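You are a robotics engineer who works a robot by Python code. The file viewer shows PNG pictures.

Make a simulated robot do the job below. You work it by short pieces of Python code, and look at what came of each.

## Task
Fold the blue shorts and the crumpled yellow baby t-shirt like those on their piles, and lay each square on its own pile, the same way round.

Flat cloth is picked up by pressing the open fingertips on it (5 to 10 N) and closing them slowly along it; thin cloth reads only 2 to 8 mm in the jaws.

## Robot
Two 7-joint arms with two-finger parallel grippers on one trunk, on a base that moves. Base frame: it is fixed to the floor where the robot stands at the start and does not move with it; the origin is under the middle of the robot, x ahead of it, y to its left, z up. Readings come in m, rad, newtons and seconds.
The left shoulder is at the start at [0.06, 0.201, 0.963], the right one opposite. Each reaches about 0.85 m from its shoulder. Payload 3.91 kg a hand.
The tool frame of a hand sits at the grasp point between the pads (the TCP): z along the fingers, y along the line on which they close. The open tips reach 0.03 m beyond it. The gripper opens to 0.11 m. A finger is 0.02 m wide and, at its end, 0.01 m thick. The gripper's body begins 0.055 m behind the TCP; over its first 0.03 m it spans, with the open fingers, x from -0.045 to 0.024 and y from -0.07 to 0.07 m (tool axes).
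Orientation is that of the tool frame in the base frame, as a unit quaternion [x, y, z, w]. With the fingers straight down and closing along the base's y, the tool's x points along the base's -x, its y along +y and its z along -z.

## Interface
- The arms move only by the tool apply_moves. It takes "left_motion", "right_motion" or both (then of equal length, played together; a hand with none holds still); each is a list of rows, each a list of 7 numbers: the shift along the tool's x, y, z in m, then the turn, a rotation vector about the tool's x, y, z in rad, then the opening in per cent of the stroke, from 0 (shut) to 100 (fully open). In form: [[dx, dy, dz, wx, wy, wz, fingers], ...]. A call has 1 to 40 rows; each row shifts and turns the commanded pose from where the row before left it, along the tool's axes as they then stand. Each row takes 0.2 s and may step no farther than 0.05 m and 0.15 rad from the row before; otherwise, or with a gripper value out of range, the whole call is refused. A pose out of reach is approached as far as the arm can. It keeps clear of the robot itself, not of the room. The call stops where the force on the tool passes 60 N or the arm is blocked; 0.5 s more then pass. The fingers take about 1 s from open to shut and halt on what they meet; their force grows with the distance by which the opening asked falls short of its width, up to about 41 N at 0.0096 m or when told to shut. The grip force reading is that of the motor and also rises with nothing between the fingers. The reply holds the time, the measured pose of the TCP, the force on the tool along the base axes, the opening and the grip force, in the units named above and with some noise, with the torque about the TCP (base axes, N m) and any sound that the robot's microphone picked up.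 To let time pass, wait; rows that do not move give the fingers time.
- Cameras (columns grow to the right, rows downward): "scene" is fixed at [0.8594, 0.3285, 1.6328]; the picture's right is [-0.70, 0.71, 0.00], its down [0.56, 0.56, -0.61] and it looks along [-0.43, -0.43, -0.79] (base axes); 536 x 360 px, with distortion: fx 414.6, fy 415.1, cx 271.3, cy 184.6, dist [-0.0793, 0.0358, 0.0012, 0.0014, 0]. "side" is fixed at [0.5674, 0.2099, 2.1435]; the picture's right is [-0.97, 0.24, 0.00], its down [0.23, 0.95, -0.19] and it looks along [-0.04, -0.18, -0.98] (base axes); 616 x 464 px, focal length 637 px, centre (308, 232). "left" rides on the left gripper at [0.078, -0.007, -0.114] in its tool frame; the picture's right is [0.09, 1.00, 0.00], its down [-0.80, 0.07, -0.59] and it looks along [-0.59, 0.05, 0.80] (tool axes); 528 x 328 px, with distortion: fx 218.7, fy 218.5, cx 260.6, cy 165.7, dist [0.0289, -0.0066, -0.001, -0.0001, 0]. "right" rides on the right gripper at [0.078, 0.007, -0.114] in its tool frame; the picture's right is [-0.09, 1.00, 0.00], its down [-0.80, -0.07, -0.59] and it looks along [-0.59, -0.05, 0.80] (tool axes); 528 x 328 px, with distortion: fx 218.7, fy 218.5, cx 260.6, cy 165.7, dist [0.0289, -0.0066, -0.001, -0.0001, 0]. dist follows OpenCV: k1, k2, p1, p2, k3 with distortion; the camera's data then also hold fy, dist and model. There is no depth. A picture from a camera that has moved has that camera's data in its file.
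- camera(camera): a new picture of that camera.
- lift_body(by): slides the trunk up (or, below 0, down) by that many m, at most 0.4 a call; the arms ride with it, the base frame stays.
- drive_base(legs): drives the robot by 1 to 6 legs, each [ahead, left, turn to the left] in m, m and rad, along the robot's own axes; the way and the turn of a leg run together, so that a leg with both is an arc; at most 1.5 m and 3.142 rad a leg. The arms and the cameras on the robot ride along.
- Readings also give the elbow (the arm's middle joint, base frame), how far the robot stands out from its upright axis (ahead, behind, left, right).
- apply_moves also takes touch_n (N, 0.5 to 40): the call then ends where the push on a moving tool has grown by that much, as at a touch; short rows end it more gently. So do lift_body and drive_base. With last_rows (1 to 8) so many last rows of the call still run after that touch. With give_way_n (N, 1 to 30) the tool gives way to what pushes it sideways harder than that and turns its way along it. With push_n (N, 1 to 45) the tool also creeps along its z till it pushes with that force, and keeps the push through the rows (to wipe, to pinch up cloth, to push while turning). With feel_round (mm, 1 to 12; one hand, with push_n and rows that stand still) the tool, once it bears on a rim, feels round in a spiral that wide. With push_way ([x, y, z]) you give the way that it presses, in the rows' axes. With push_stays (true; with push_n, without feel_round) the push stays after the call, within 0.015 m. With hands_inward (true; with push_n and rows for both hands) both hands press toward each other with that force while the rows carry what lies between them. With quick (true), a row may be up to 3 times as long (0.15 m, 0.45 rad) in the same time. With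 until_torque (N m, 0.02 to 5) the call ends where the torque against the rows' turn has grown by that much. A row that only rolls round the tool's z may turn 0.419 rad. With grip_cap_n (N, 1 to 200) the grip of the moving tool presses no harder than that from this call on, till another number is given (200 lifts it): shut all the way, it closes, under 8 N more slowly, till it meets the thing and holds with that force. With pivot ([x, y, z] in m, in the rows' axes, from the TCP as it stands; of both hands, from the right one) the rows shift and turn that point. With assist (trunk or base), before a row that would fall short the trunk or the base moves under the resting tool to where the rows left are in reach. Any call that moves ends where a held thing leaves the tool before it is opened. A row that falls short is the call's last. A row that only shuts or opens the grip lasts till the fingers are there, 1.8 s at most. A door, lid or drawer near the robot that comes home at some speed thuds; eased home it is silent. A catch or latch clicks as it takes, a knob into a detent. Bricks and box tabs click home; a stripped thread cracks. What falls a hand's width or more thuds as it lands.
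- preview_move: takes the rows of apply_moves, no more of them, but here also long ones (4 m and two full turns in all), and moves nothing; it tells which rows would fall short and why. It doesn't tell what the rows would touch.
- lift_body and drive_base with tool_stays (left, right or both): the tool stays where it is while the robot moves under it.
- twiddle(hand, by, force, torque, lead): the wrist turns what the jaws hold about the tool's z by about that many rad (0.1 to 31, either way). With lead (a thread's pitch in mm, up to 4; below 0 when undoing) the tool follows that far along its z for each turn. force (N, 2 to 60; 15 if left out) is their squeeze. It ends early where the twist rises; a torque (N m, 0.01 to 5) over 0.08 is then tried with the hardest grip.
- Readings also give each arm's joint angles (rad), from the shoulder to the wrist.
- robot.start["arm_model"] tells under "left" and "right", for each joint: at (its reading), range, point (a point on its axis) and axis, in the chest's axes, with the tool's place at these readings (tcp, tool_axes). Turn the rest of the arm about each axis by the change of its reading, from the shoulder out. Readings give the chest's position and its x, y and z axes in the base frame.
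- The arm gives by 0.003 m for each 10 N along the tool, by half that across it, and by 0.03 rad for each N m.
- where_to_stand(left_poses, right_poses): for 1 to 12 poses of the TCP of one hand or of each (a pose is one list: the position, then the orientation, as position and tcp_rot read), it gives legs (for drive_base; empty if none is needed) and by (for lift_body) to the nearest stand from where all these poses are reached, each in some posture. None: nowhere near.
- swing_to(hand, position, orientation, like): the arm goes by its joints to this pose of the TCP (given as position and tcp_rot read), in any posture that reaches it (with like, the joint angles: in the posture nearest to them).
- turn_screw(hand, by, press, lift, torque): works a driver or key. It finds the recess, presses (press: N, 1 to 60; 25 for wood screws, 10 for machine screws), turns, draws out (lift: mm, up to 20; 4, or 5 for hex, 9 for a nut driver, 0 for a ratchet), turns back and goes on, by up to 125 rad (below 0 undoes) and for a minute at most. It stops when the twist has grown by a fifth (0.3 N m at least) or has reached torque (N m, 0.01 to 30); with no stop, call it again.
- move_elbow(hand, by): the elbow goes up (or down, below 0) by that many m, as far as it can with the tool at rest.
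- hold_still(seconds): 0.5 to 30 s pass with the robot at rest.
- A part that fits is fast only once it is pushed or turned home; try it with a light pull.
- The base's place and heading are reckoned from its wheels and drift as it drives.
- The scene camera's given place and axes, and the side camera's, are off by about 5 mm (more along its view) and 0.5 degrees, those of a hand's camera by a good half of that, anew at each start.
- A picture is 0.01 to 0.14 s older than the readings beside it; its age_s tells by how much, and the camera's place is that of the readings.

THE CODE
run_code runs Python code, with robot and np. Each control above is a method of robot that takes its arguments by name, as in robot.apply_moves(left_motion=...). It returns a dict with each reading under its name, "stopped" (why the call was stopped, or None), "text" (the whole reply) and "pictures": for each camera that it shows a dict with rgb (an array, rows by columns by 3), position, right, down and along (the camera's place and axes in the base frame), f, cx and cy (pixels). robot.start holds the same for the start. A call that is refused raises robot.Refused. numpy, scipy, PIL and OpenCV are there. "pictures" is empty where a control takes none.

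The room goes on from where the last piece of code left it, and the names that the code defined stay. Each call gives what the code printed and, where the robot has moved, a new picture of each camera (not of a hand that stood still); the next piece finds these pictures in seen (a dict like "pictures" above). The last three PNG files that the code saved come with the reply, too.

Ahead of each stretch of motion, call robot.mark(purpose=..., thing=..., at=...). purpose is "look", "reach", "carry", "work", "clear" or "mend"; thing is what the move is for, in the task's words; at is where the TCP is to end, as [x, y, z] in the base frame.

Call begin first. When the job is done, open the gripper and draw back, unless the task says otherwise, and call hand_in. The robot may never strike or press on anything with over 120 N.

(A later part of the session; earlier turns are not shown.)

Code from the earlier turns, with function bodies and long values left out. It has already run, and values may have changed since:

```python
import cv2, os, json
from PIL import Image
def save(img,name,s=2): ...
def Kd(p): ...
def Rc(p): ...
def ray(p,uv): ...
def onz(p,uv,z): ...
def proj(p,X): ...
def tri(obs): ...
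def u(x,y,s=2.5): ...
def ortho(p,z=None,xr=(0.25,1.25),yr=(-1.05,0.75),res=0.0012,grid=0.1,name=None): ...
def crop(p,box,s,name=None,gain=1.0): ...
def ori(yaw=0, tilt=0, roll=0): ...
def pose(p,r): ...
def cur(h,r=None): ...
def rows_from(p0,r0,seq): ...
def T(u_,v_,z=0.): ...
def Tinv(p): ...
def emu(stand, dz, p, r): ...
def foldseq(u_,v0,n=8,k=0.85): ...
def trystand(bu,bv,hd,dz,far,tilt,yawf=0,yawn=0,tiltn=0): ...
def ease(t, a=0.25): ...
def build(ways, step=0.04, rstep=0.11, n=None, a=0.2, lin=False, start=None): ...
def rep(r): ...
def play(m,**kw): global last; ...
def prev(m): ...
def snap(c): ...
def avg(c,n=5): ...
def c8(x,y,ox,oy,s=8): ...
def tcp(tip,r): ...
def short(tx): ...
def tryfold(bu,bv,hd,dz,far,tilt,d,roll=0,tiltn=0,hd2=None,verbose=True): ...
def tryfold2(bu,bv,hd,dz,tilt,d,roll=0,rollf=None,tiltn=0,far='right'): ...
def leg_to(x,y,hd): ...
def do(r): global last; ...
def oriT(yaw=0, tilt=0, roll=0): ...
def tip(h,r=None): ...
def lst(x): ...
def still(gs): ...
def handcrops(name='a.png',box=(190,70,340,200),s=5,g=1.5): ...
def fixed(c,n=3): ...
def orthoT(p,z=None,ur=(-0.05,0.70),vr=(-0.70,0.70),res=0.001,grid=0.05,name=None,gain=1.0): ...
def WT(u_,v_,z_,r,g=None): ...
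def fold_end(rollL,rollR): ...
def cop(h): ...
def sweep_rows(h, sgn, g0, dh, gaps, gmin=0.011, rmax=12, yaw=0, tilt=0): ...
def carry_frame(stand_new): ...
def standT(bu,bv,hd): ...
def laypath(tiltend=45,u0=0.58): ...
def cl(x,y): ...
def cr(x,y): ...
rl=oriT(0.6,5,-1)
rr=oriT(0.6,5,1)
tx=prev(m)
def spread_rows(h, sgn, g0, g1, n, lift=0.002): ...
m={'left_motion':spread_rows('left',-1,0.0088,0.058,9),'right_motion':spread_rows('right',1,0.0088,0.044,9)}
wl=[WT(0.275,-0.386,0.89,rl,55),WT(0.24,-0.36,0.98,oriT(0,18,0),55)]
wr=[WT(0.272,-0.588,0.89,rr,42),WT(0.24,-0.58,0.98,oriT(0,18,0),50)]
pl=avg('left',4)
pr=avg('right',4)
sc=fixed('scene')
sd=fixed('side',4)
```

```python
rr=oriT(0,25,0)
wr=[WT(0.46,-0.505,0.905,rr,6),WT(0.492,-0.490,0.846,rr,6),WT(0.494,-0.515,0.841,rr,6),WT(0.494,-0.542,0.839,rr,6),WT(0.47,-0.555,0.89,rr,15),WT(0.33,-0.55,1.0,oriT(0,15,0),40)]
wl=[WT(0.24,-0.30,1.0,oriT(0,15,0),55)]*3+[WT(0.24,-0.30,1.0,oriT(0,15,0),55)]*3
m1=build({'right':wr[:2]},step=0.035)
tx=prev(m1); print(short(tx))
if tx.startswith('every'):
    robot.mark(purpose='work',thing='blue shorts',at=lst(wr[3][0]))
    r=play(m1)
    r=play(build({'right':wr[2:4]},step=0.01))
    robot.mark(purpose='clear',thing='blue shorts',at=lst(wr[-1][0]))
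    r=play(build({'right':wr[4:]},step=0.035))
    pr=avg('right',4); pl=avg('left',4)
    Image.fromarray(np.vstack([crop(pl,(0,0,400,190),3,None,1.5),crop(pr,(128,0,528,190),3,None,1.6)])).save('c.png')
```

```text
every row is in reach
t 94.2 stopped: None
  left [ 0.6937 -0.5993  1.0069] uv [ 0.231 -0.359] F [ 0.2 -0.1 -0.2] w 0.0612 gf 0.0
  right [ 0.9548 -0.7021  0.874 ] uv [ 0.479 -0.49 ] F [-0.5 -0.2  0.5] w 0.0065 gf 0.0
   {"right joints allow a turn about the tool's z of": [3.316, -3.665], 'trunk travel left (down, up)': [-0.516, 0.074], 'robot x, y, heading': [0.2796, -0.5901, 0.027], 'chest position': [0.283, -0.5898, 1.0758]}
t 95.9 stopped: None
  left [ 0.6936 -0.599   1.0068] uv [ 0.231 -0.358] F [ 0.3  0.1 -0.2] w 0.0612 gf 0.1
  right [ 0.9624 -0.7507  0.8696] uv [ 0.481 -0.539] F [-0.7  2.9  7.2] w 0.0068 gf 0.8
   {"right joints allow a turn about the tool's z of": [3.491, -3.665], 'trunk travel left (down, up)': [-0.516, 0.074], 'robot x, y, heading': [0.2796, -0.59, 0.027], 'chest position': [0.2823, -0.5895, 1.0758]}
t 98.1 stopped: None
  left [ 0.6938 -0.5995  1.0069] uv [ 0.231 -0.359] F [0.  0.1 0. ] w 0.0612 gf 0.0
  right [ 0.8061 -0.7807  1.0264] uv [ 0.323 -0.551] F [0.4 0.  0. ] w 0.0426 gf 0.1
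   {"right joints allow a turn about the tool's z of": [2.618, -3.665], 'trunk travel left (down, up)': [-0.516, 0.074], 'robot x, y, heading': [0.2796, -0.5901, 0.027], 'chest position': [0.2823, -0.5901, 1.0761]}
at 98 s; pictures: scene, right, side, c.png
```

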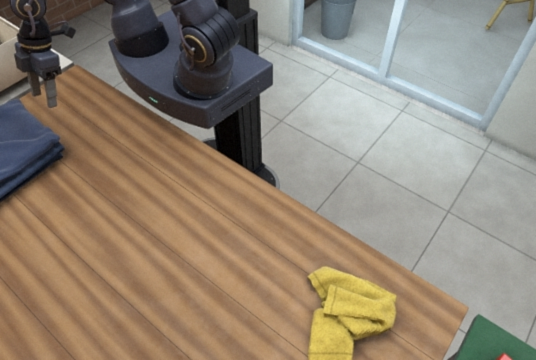

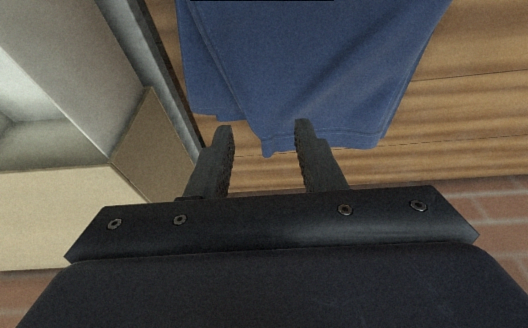

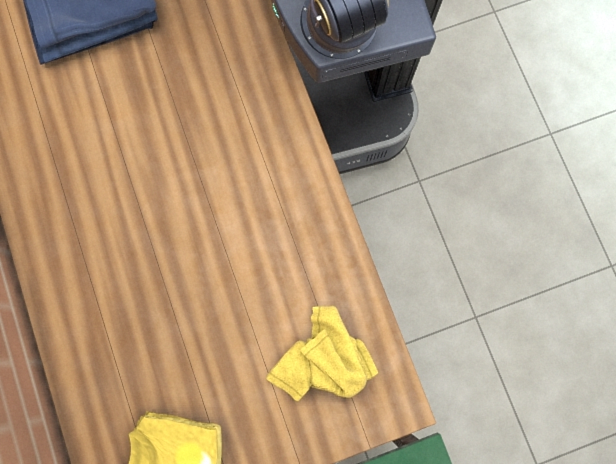

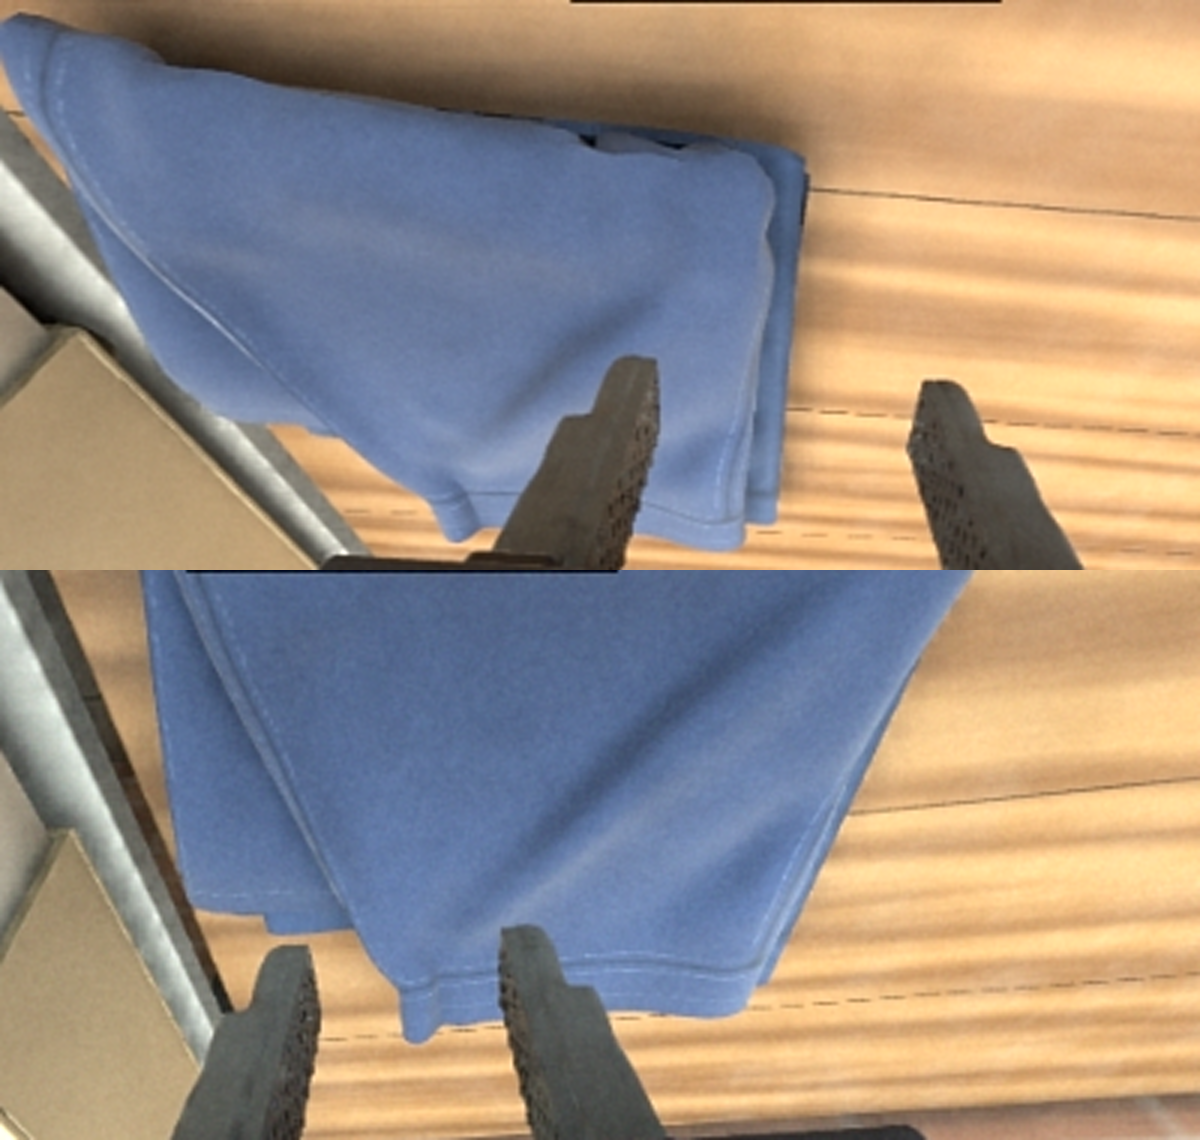

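```python
pl=avg('left',6); pr=avg('right',6); sd=fixed('side',5)
a=orthoT(pl,ur=(0.21,0.57),vr=(-0.70,-0.30),res=0.0006,grid=0.02,gain=1.5,z=0.842); b=orthoT(pr,ur=(0.21,0.57),vr=(-0.70,-0.30),res=0.0006,grid=0.02,gain=1.6,z=0.842)
Image.fromarray(np.hstack([a,b])).save('a.png')
for nm,o in [('waist L',[(pl,cl(742,546)),(pr,cr(748,1008))]),('tab',[(pl,cl(457,541)),(pr,cr(418,1042))]),('bandR',[(pl,cl(436,503)),(pr,cr(402,988))]),('pile L',[(pl,cl(776,522)),(pr,cr(769,985))])]:
    X,e=tri(o); print(nm,Tinv(X).round(3),X[2].round(3),e)
crop(sd,(0,0,260,140),5,'b.png',1.3)
crop(pr,(170,60,430,180),5,'c.png',1.8);
```

```text
waist L [ 0.508 -0.364] 0.855 [array([0.2, 0.7]), array([-0.5, -0.8])]
tab [ 0.513 -0.554] 0.861 [array([0.1, 0.2]), array([-0.1, -0.2])]
bandR [ 0.478 -0.559] 0.853 [array([-0.4, -0.8]), array([0.5, 0.8])]
pile L [ 0.517 -0.341] 0.828 [array([0.3, 1.1]), array([-0.7, -1.2])]
at 98 s; pictures: a.png, b.png, c.png
```

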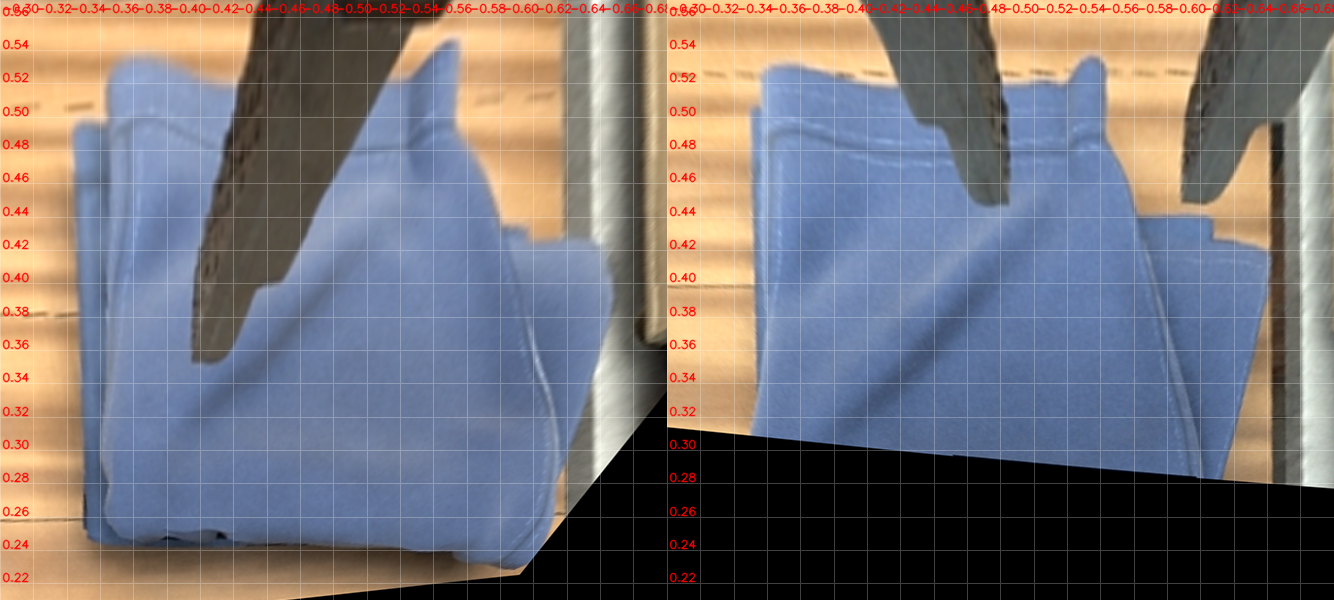

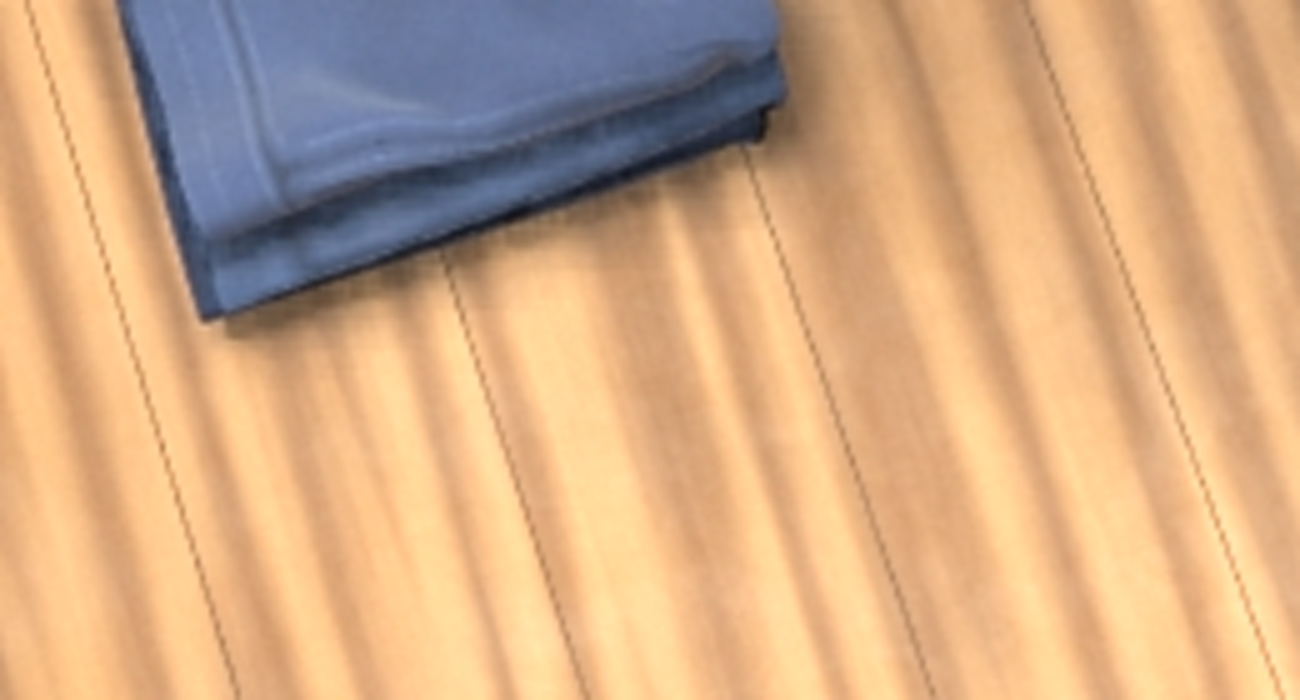

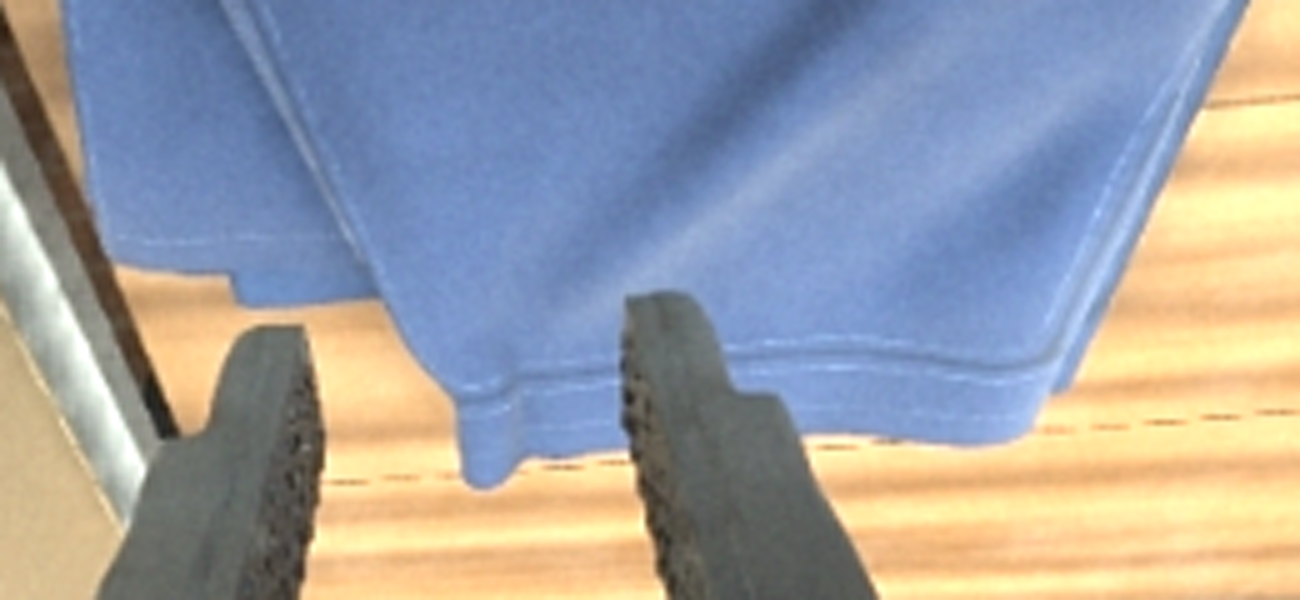

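```python
rl=oriT(0,25,0)
wl=[WT(0.45,-0.40,0.92,rl,10),WT(0.489,-0.412,0.847,rl,10)]
m=build({'left':wl},step=0.035)
tx=prev(m); print(short(tx))
if tx.startswith('every'):
    robot.mark(purpose='mend',thing='blue shorts',at=lst(WT(0.492,-0.38,0.84,rl)[0]))
    r=play(m)
    p0,r0=cur('left'); d=T(0.003,0.031)-T(0,0)
    seq=[(p0,r0,10)]*4+[(p0+d*t,r0,10) for t in np.linspace(0,1,7)[1:]]
    r=play({'left_motion':rows_from(p0,r0,seq)},push_n=4,push_way=lst(r0.inv().apply([0,0,-1])))
    print(tip('left'))
    pr=avg('right',4); crop(pr,(170,60,430,180),5,'c.png',1.8)
```

```text
every row is in reach
t 101.2 stopped: None
  left [ 0.9448 -0.6258  0.8762] uv [ 0.477 -0.413] F [ 0.  -0.2 -0.2] w 0.011 gf 0.0
  right [ 0.8062 -0.7802  1.0262] uv [ 0.323 -0.551] F [-0.1 -0.2 -0.1] w 0.0426 gf 0.0
   {"left joints allow a turn about the tool's z of": [4.014, -2.793], 'trunk travel left (down, up)': [-0.516, 0.074], 'robot x, y, heading': [0.2796, -0.5901, 0.027], 'chest position': [0.2833, -0.5902, 1.0763]}
t 103.7 stopped: None
  left [ 0.9439 -0.5966  0.8711] uv [ 0.48  -0.384] F [ 0.5 -2.3  3. ] w 0.011 gf 0.0
  right [ 0.8062 -0.7803  1.0261] uv [ 0.323 -0.551] F [ 0.3 -0.3  0.2] w 0.0426 gf 0.1
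   {"left joints allow a turn about the tool's z of": [4.014, -2.967], 'trunk travel left (down, up)': [-0.516, 0.074], 'robot x, y, heading': [0.2796, -0.5901, 0.027], 'chest position': [0.2831, -0.5903, 1.0763]}
[ 0.95672375 -0.59527063  0.84401155]
at 104 s; pictures: scene, left, side, c.png
```

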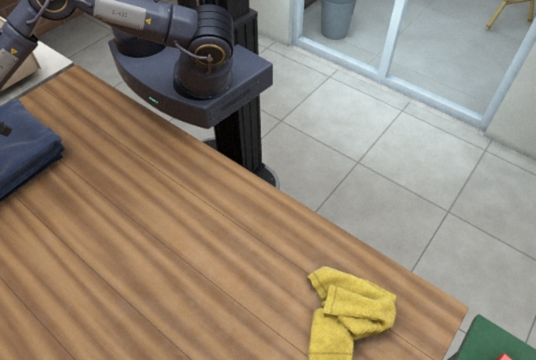

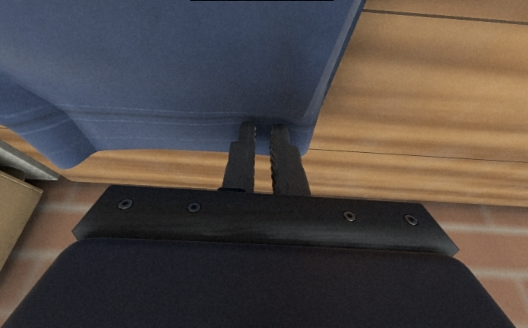

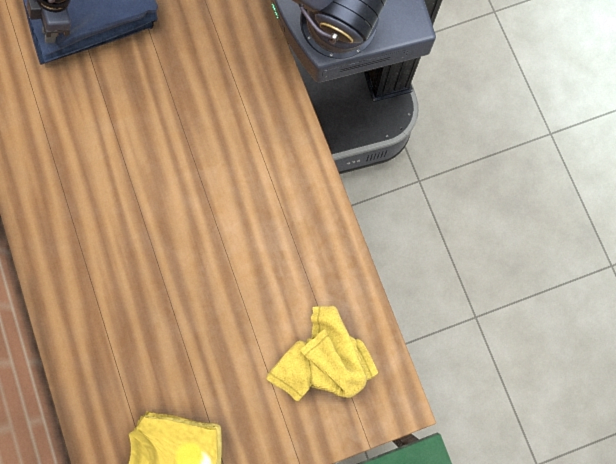

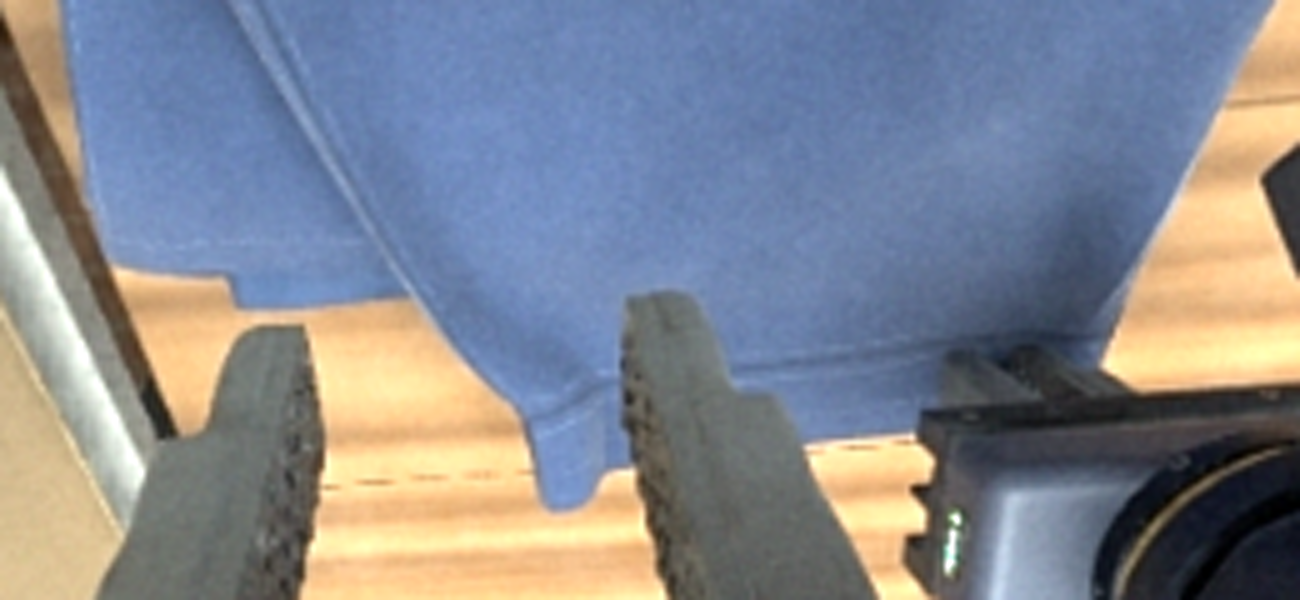

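```python
wl=[WT(0.488,-0.381,0.885,oriT(0,25,0),12),WT(0.27,-0.30,1.02,oriT(0,12,0),50)]
robot.mark(purpose='clear',thing='blue shorts',at=lst(wl[-1][0]))
r=play(build({'left':wl},step=0.035))
pl=avg('left',4); pr=avg('right',4); sd=fixed('side',8); sc=fixed('scene',8)
a=orthoT(pl,ur=(0.21,0.57),vr=(-0.70,-0.30),res=0.0006,grid=0.02,gain=1.5,z=0.842); b=orthoT(pr,ur=(0.21,0.57),vr=(-0.70,-0.30),res=0.0006,grid=0.02,gain=1.6,z=0.842)
Image.fromarray(np.hstack([a,b])).save('a.png')
def enh(im,k=1.8):
    g=im.astype(np.float32); b=cv2.GaussianBlur(g,(0,0),25)
    return np.clip(b*0.85+(g-b)*k,0,255).astype(np.uint8)
a=enh(orthoT(sd,ur=(0.04,0.34),vr=(0.33,0.62),res=0.0004,grid=0,z=0.812)); b=enh(orthoT(sc,ur=(0.04,0.34),vr=(0.33,0.62),res=0.0004,grid=0,z=0.812,gain=1.2))
Image.fromarray(np.hstack([a,b])).save('b.png')
```

```text
t 106.6 stopped: None
  left [ 0.7202 -0.5365  1.0477] uv [ 0.264 -0.299] F [ 0.2 -0.5  0.2] w 0.054 gf 0.1
  right [ 0.8064 -0.7801  1.0261] uv [ 0.323 -0.551] F [ 0.1 -0.1  0. ] w 0.0426 gf 0.0
   {"left joints allow a turn about the tool's z of": [4.014, -3.316], 'trunk travel left (down, up)': [-0.517, 0.073], 'robot x, y, heading': [0.2796, -0.5901, 0.027], 'chest position': [0.2826, -0.5899, 1.077]}
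at 107 s; pictures: scene, left, side, a.png, b.png
```

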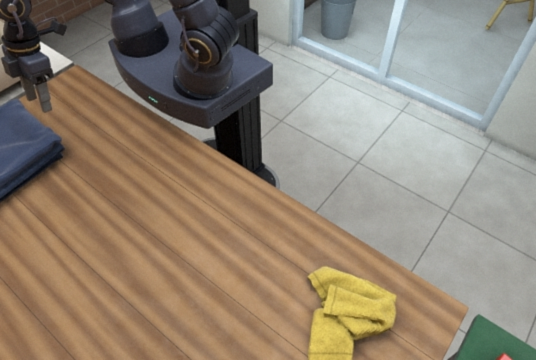

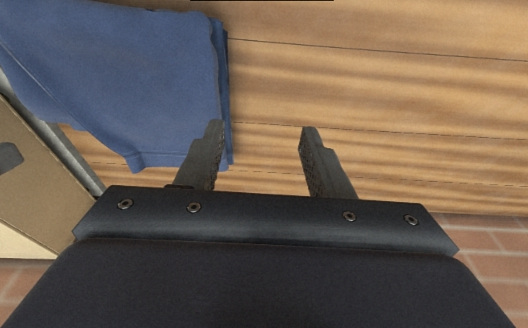

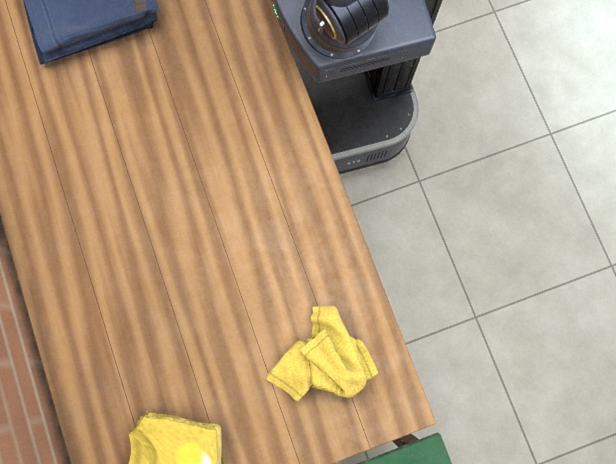

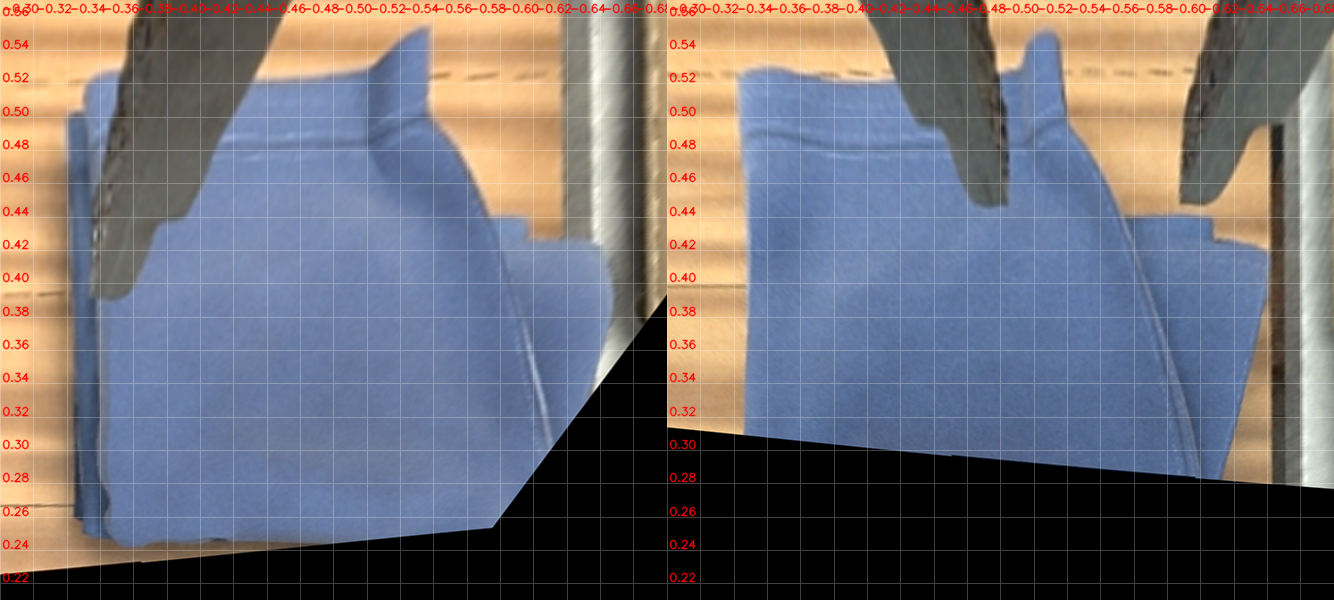

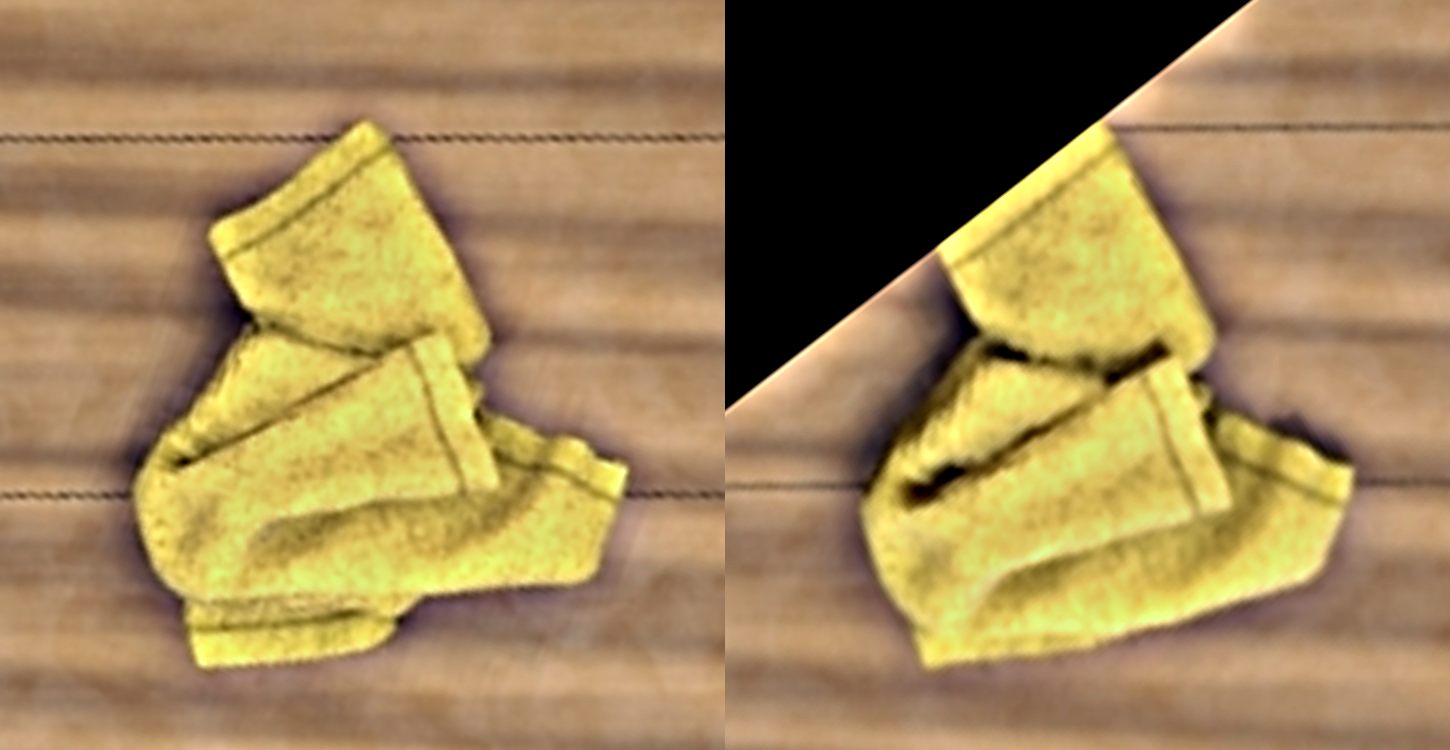

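```python
ST=standT(-0.19,0.27,0); L=leg_to(*ST); print(L)
robot.mark(purpose='reach',thing='yellow baby t-shirt',at=lst(T(0.25,0.31,1.05)))
r=do(robot.drive_base(legs=[L]))
pl=avg('left',5); pr=avg('right',5)
crop(pl,(264,0,528,200),5,'a.png',1.0)
orthoT(pl,ur=(0.1,0.7),vr=(0.1,0.8),res=0.0007,name='b.png',z=0.803);
```

```text
[-0.033943415191801246, 0.57344984927251, 0.08295574287564277]
t 109.9 stopped: None
  left [0.6392 0.0671 1.0477] uv [0.25 0.31] F [0.3 0.1 0. ] w 0.054 gf 0.2
  right [ 0.7449 -0.1684  1.0261] uv [0.329 0.064] F [-0.3 -0.2  0.1] w 0.0426 gf 0.1
   {'trunk travel left (down, up)': [-0.517, 0.073], 'robot x, y, heading': [0.2075, -0.0208, 0.113], 'chest position': [0.2075, -0.0218, 1.077]}
at 110 s; pictures: scene, right, left, side, a.png, b.png
```

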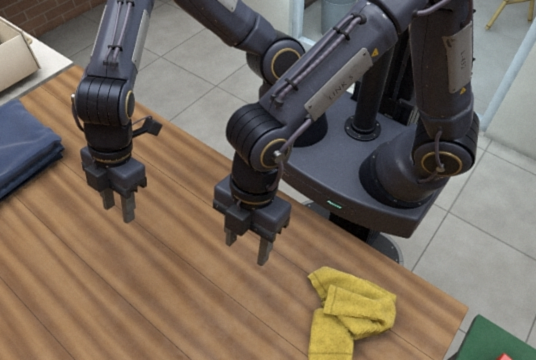

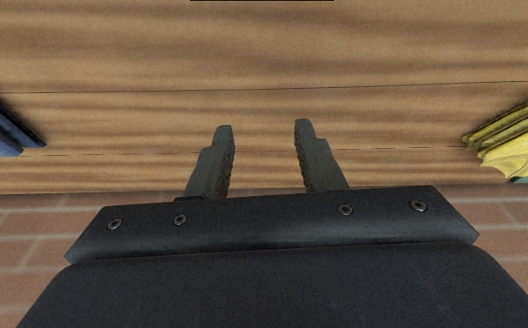

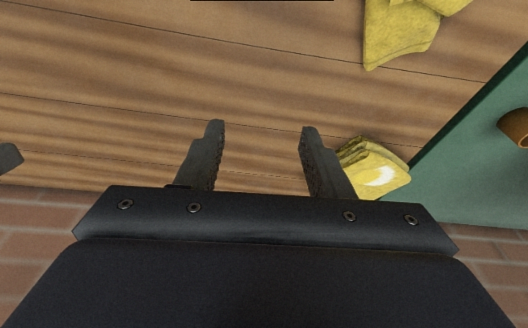

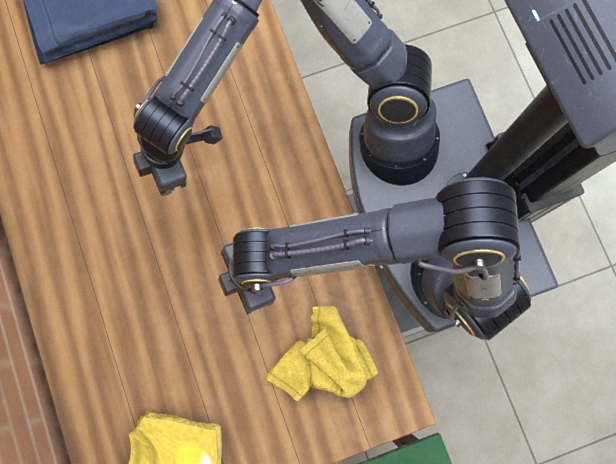

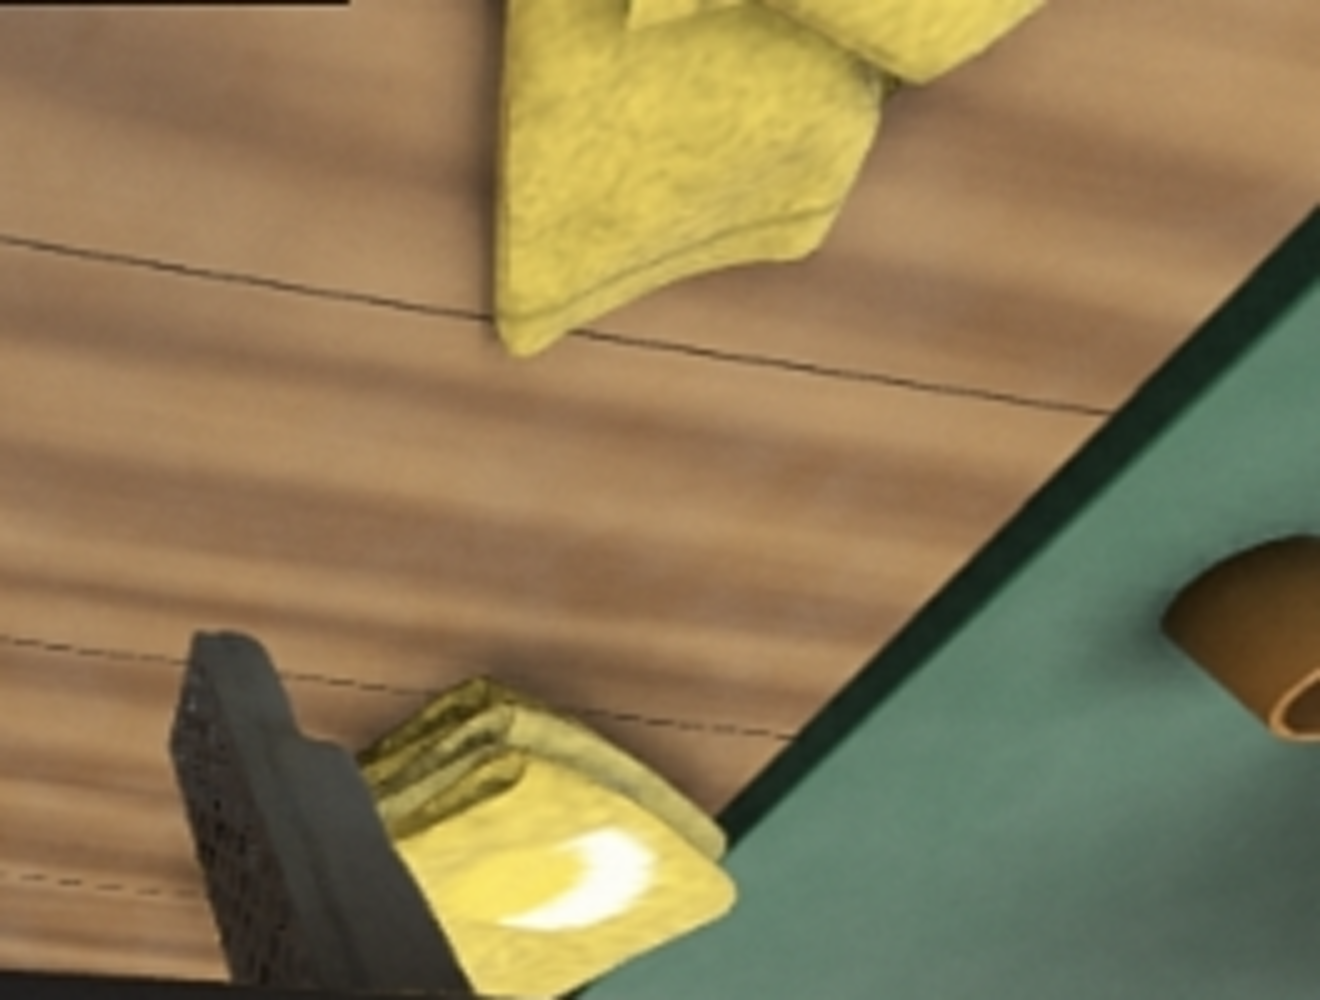

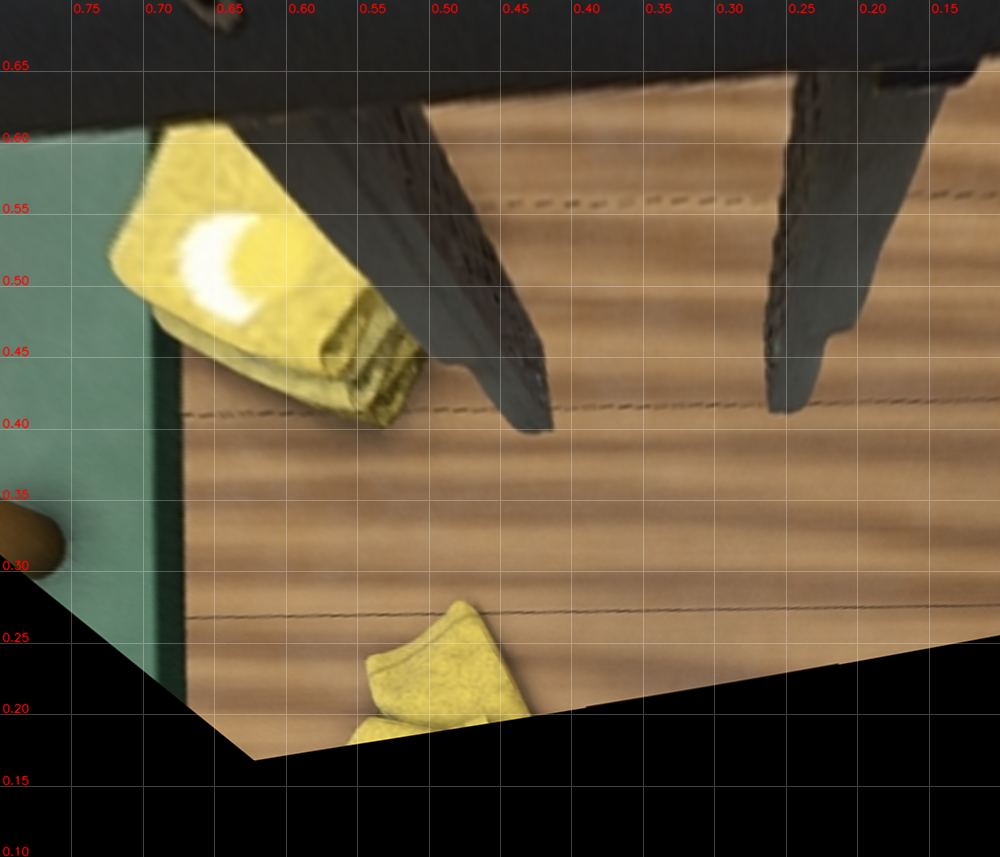

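```python
wl=[WT(0.41,0.555,0.985,oriT(-8,3,0),100)]
m=build({'left':wl},step=0.04)
tx=prev(m); print(short(tx))
pl0=pl
if tx.startswith('every'):
    robot.mark(purpose='look',thing='pile of yellow t-shirts',at=lst(wl[-1][0]))
    r=play(m)
    plP=avg('left',8)
    crop(plP,(130,0,400,200),5,'a.png',1.0)
    im=orthoT(plP,ur=(0.33,0.63),vr=(0.42,0.72),res=0.0003,grid=0.02,z=0.85); Image.fromarray(im).save('b.png')
```

```text
every row is in reach
t 112.9 stopped: None
  left [0.7698 0.33   1.0144] uv [0.408 0.557] F [-0.2  0.1  0.1] w 0.1079 gf 0.0
  right [ 0.7449 -0.167   1.0264] uv [0.329 0.065] F [0.  0.1 0. ] w 0.0426 gf 0.0
   {"left joints allow a turn about the tool's z of": [2.967, -3.84], 'trunk travel left (down, up)': [-0.517, 0.073], 'robot x, y, heading': [0.2076, -0.0207, 0.113], 'chest position': [0.208, -0.0204, 1.0766]}
at 113 s; pictures: scene, left, side, a.png, b.png
```

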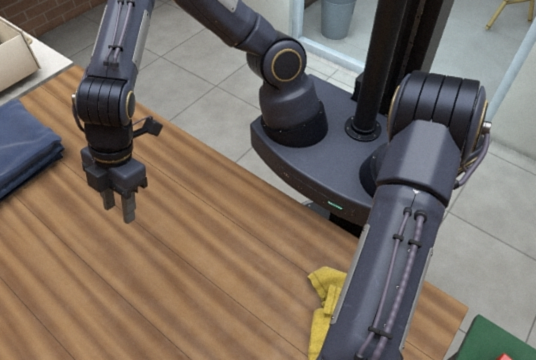

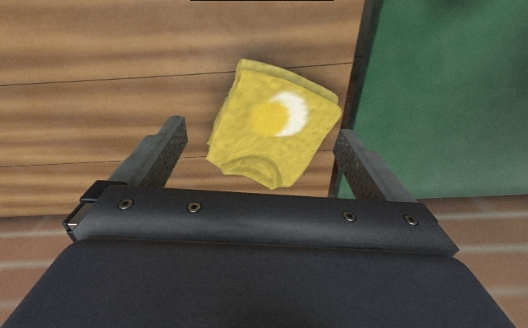

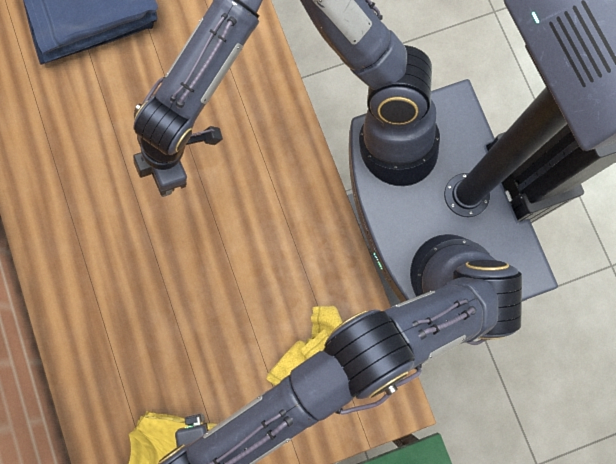

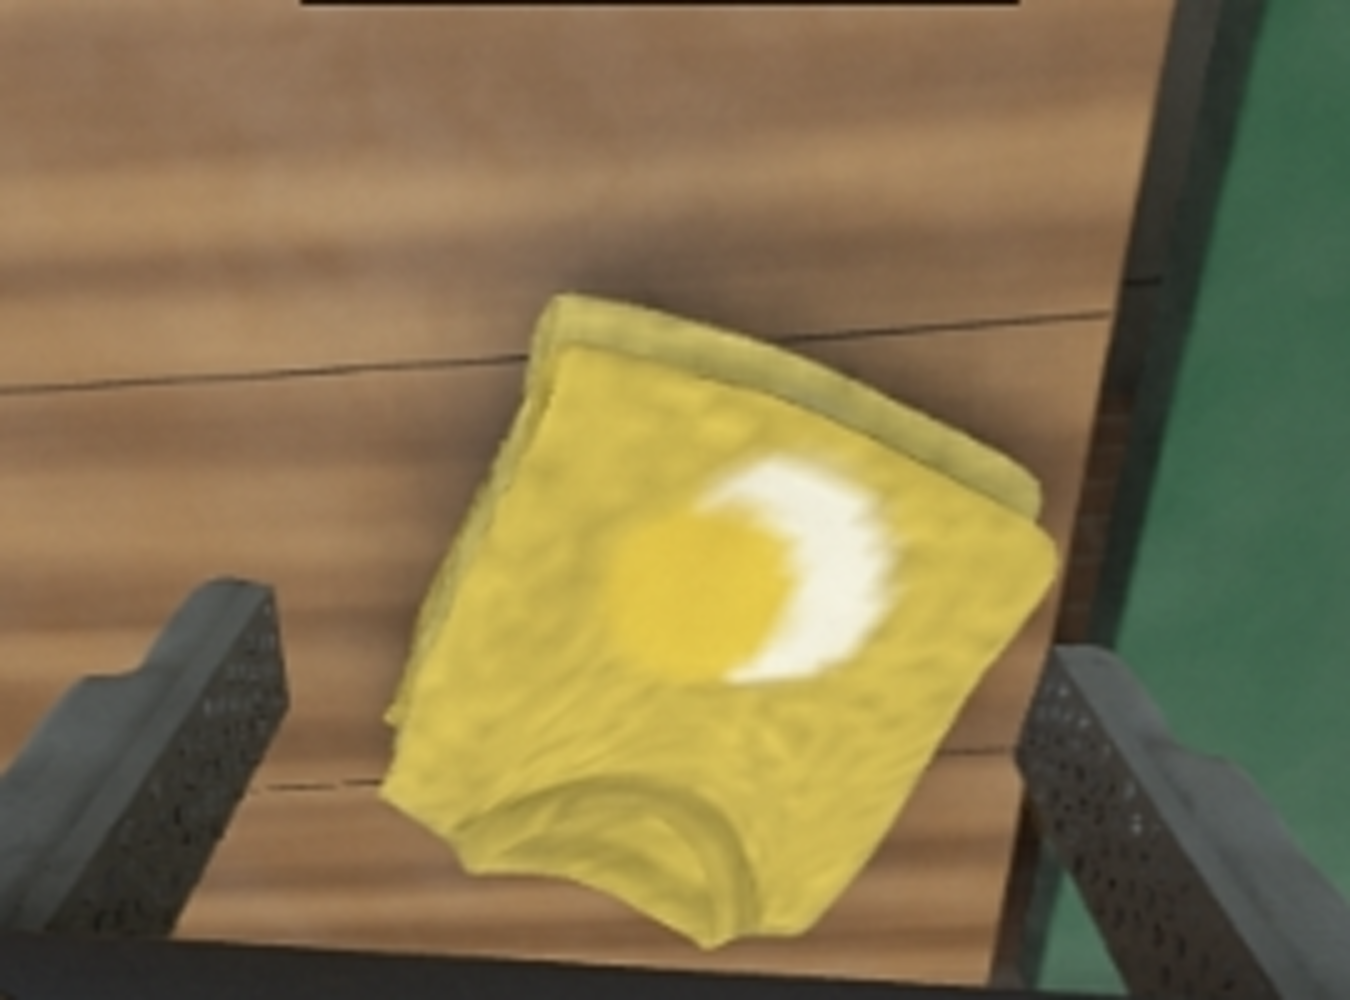

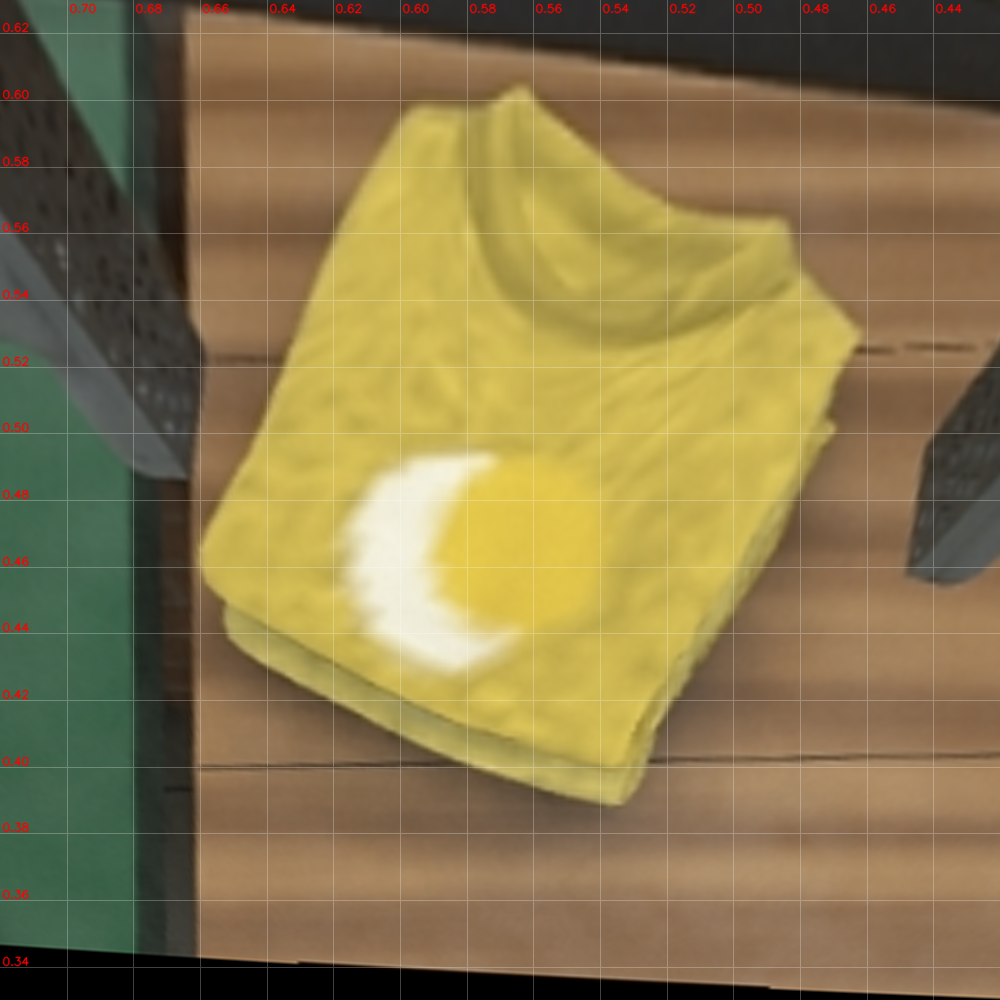

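```python
pr=avg('right',8)
def cp(x,y): return c8(x,y,130,0,5)
def c0(x,y): return c8(x,y,264,0,5)
def cs(x,y): return c8(x,y,115,400,8)
for nm,o in [('moon tip near',[(plP,cp(700,505)),(pl0,c0(562,840))]),('moon tip far',[(plP,cp(728,682)),(pl0,c0(500,922))]),('NL',[(plP,cp(1055,555)),(pl0,c0(735,890))]),('NR',[(plP,cp(563,348)),(pl0,c0(525,755))])]:
    X,e=tri(o); print(nm,Tinv(X).round(3),X[2].round(3),e)
for nm,o in [('shoulder R',[(plP,cp(380,795)),(sd,cs(232,137))]),('collar R',[(plP,cp(468,870)),(sd,cs(112,272))]),('NR',[(plP,cp(563,348)),(sd,cs(808,240))])]:
    X,e=tri(o); print(nm,Tinv(X).round(3),X[2].round(3),e)
a=crop(pr,(450,95,528,195),10,None,1.3)
b=crop(pl0,(325,125,420,205),10,None,1.0)
c=np.zeros((1000,780+950,3),np.uint8); c[:,:780]=a[::-1,::-1]; c[:800,780:]=b[::-1,::-1]; Image.fromarray(c).save('a.png')
```

```text
moon tip near [0.436 0.566] 0.855 [array([ 0.7, -1.4]), array([-0.8,  0.7])]
moon tip far [0.491 0.572] 0.853 [array([ 0.2, -0.5]), array([-0.3,  0.3])]
NL [0.459 0.661] 0.847 [array([ 0.5, -0.7]), array([-0.5,  0.3])]
NR [0.4   0.534] 0.848 [array([ 0.1, -0.3]), array([-0.2,  0.1])]
shoulder R [0.541 0.458] 0.837 [array([0.6, 0.4]), array([ 0.2, -0.7])]
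collar R [0.581 0.479] 0.83 [array([0.2, 0.1]), array([ 0. , -0.3])]
NR [0.419 0.531] 0.797 [array([2. , 2.9]), array([ 1.4, -2. ])]
at 113 s; pictures: a.png
```

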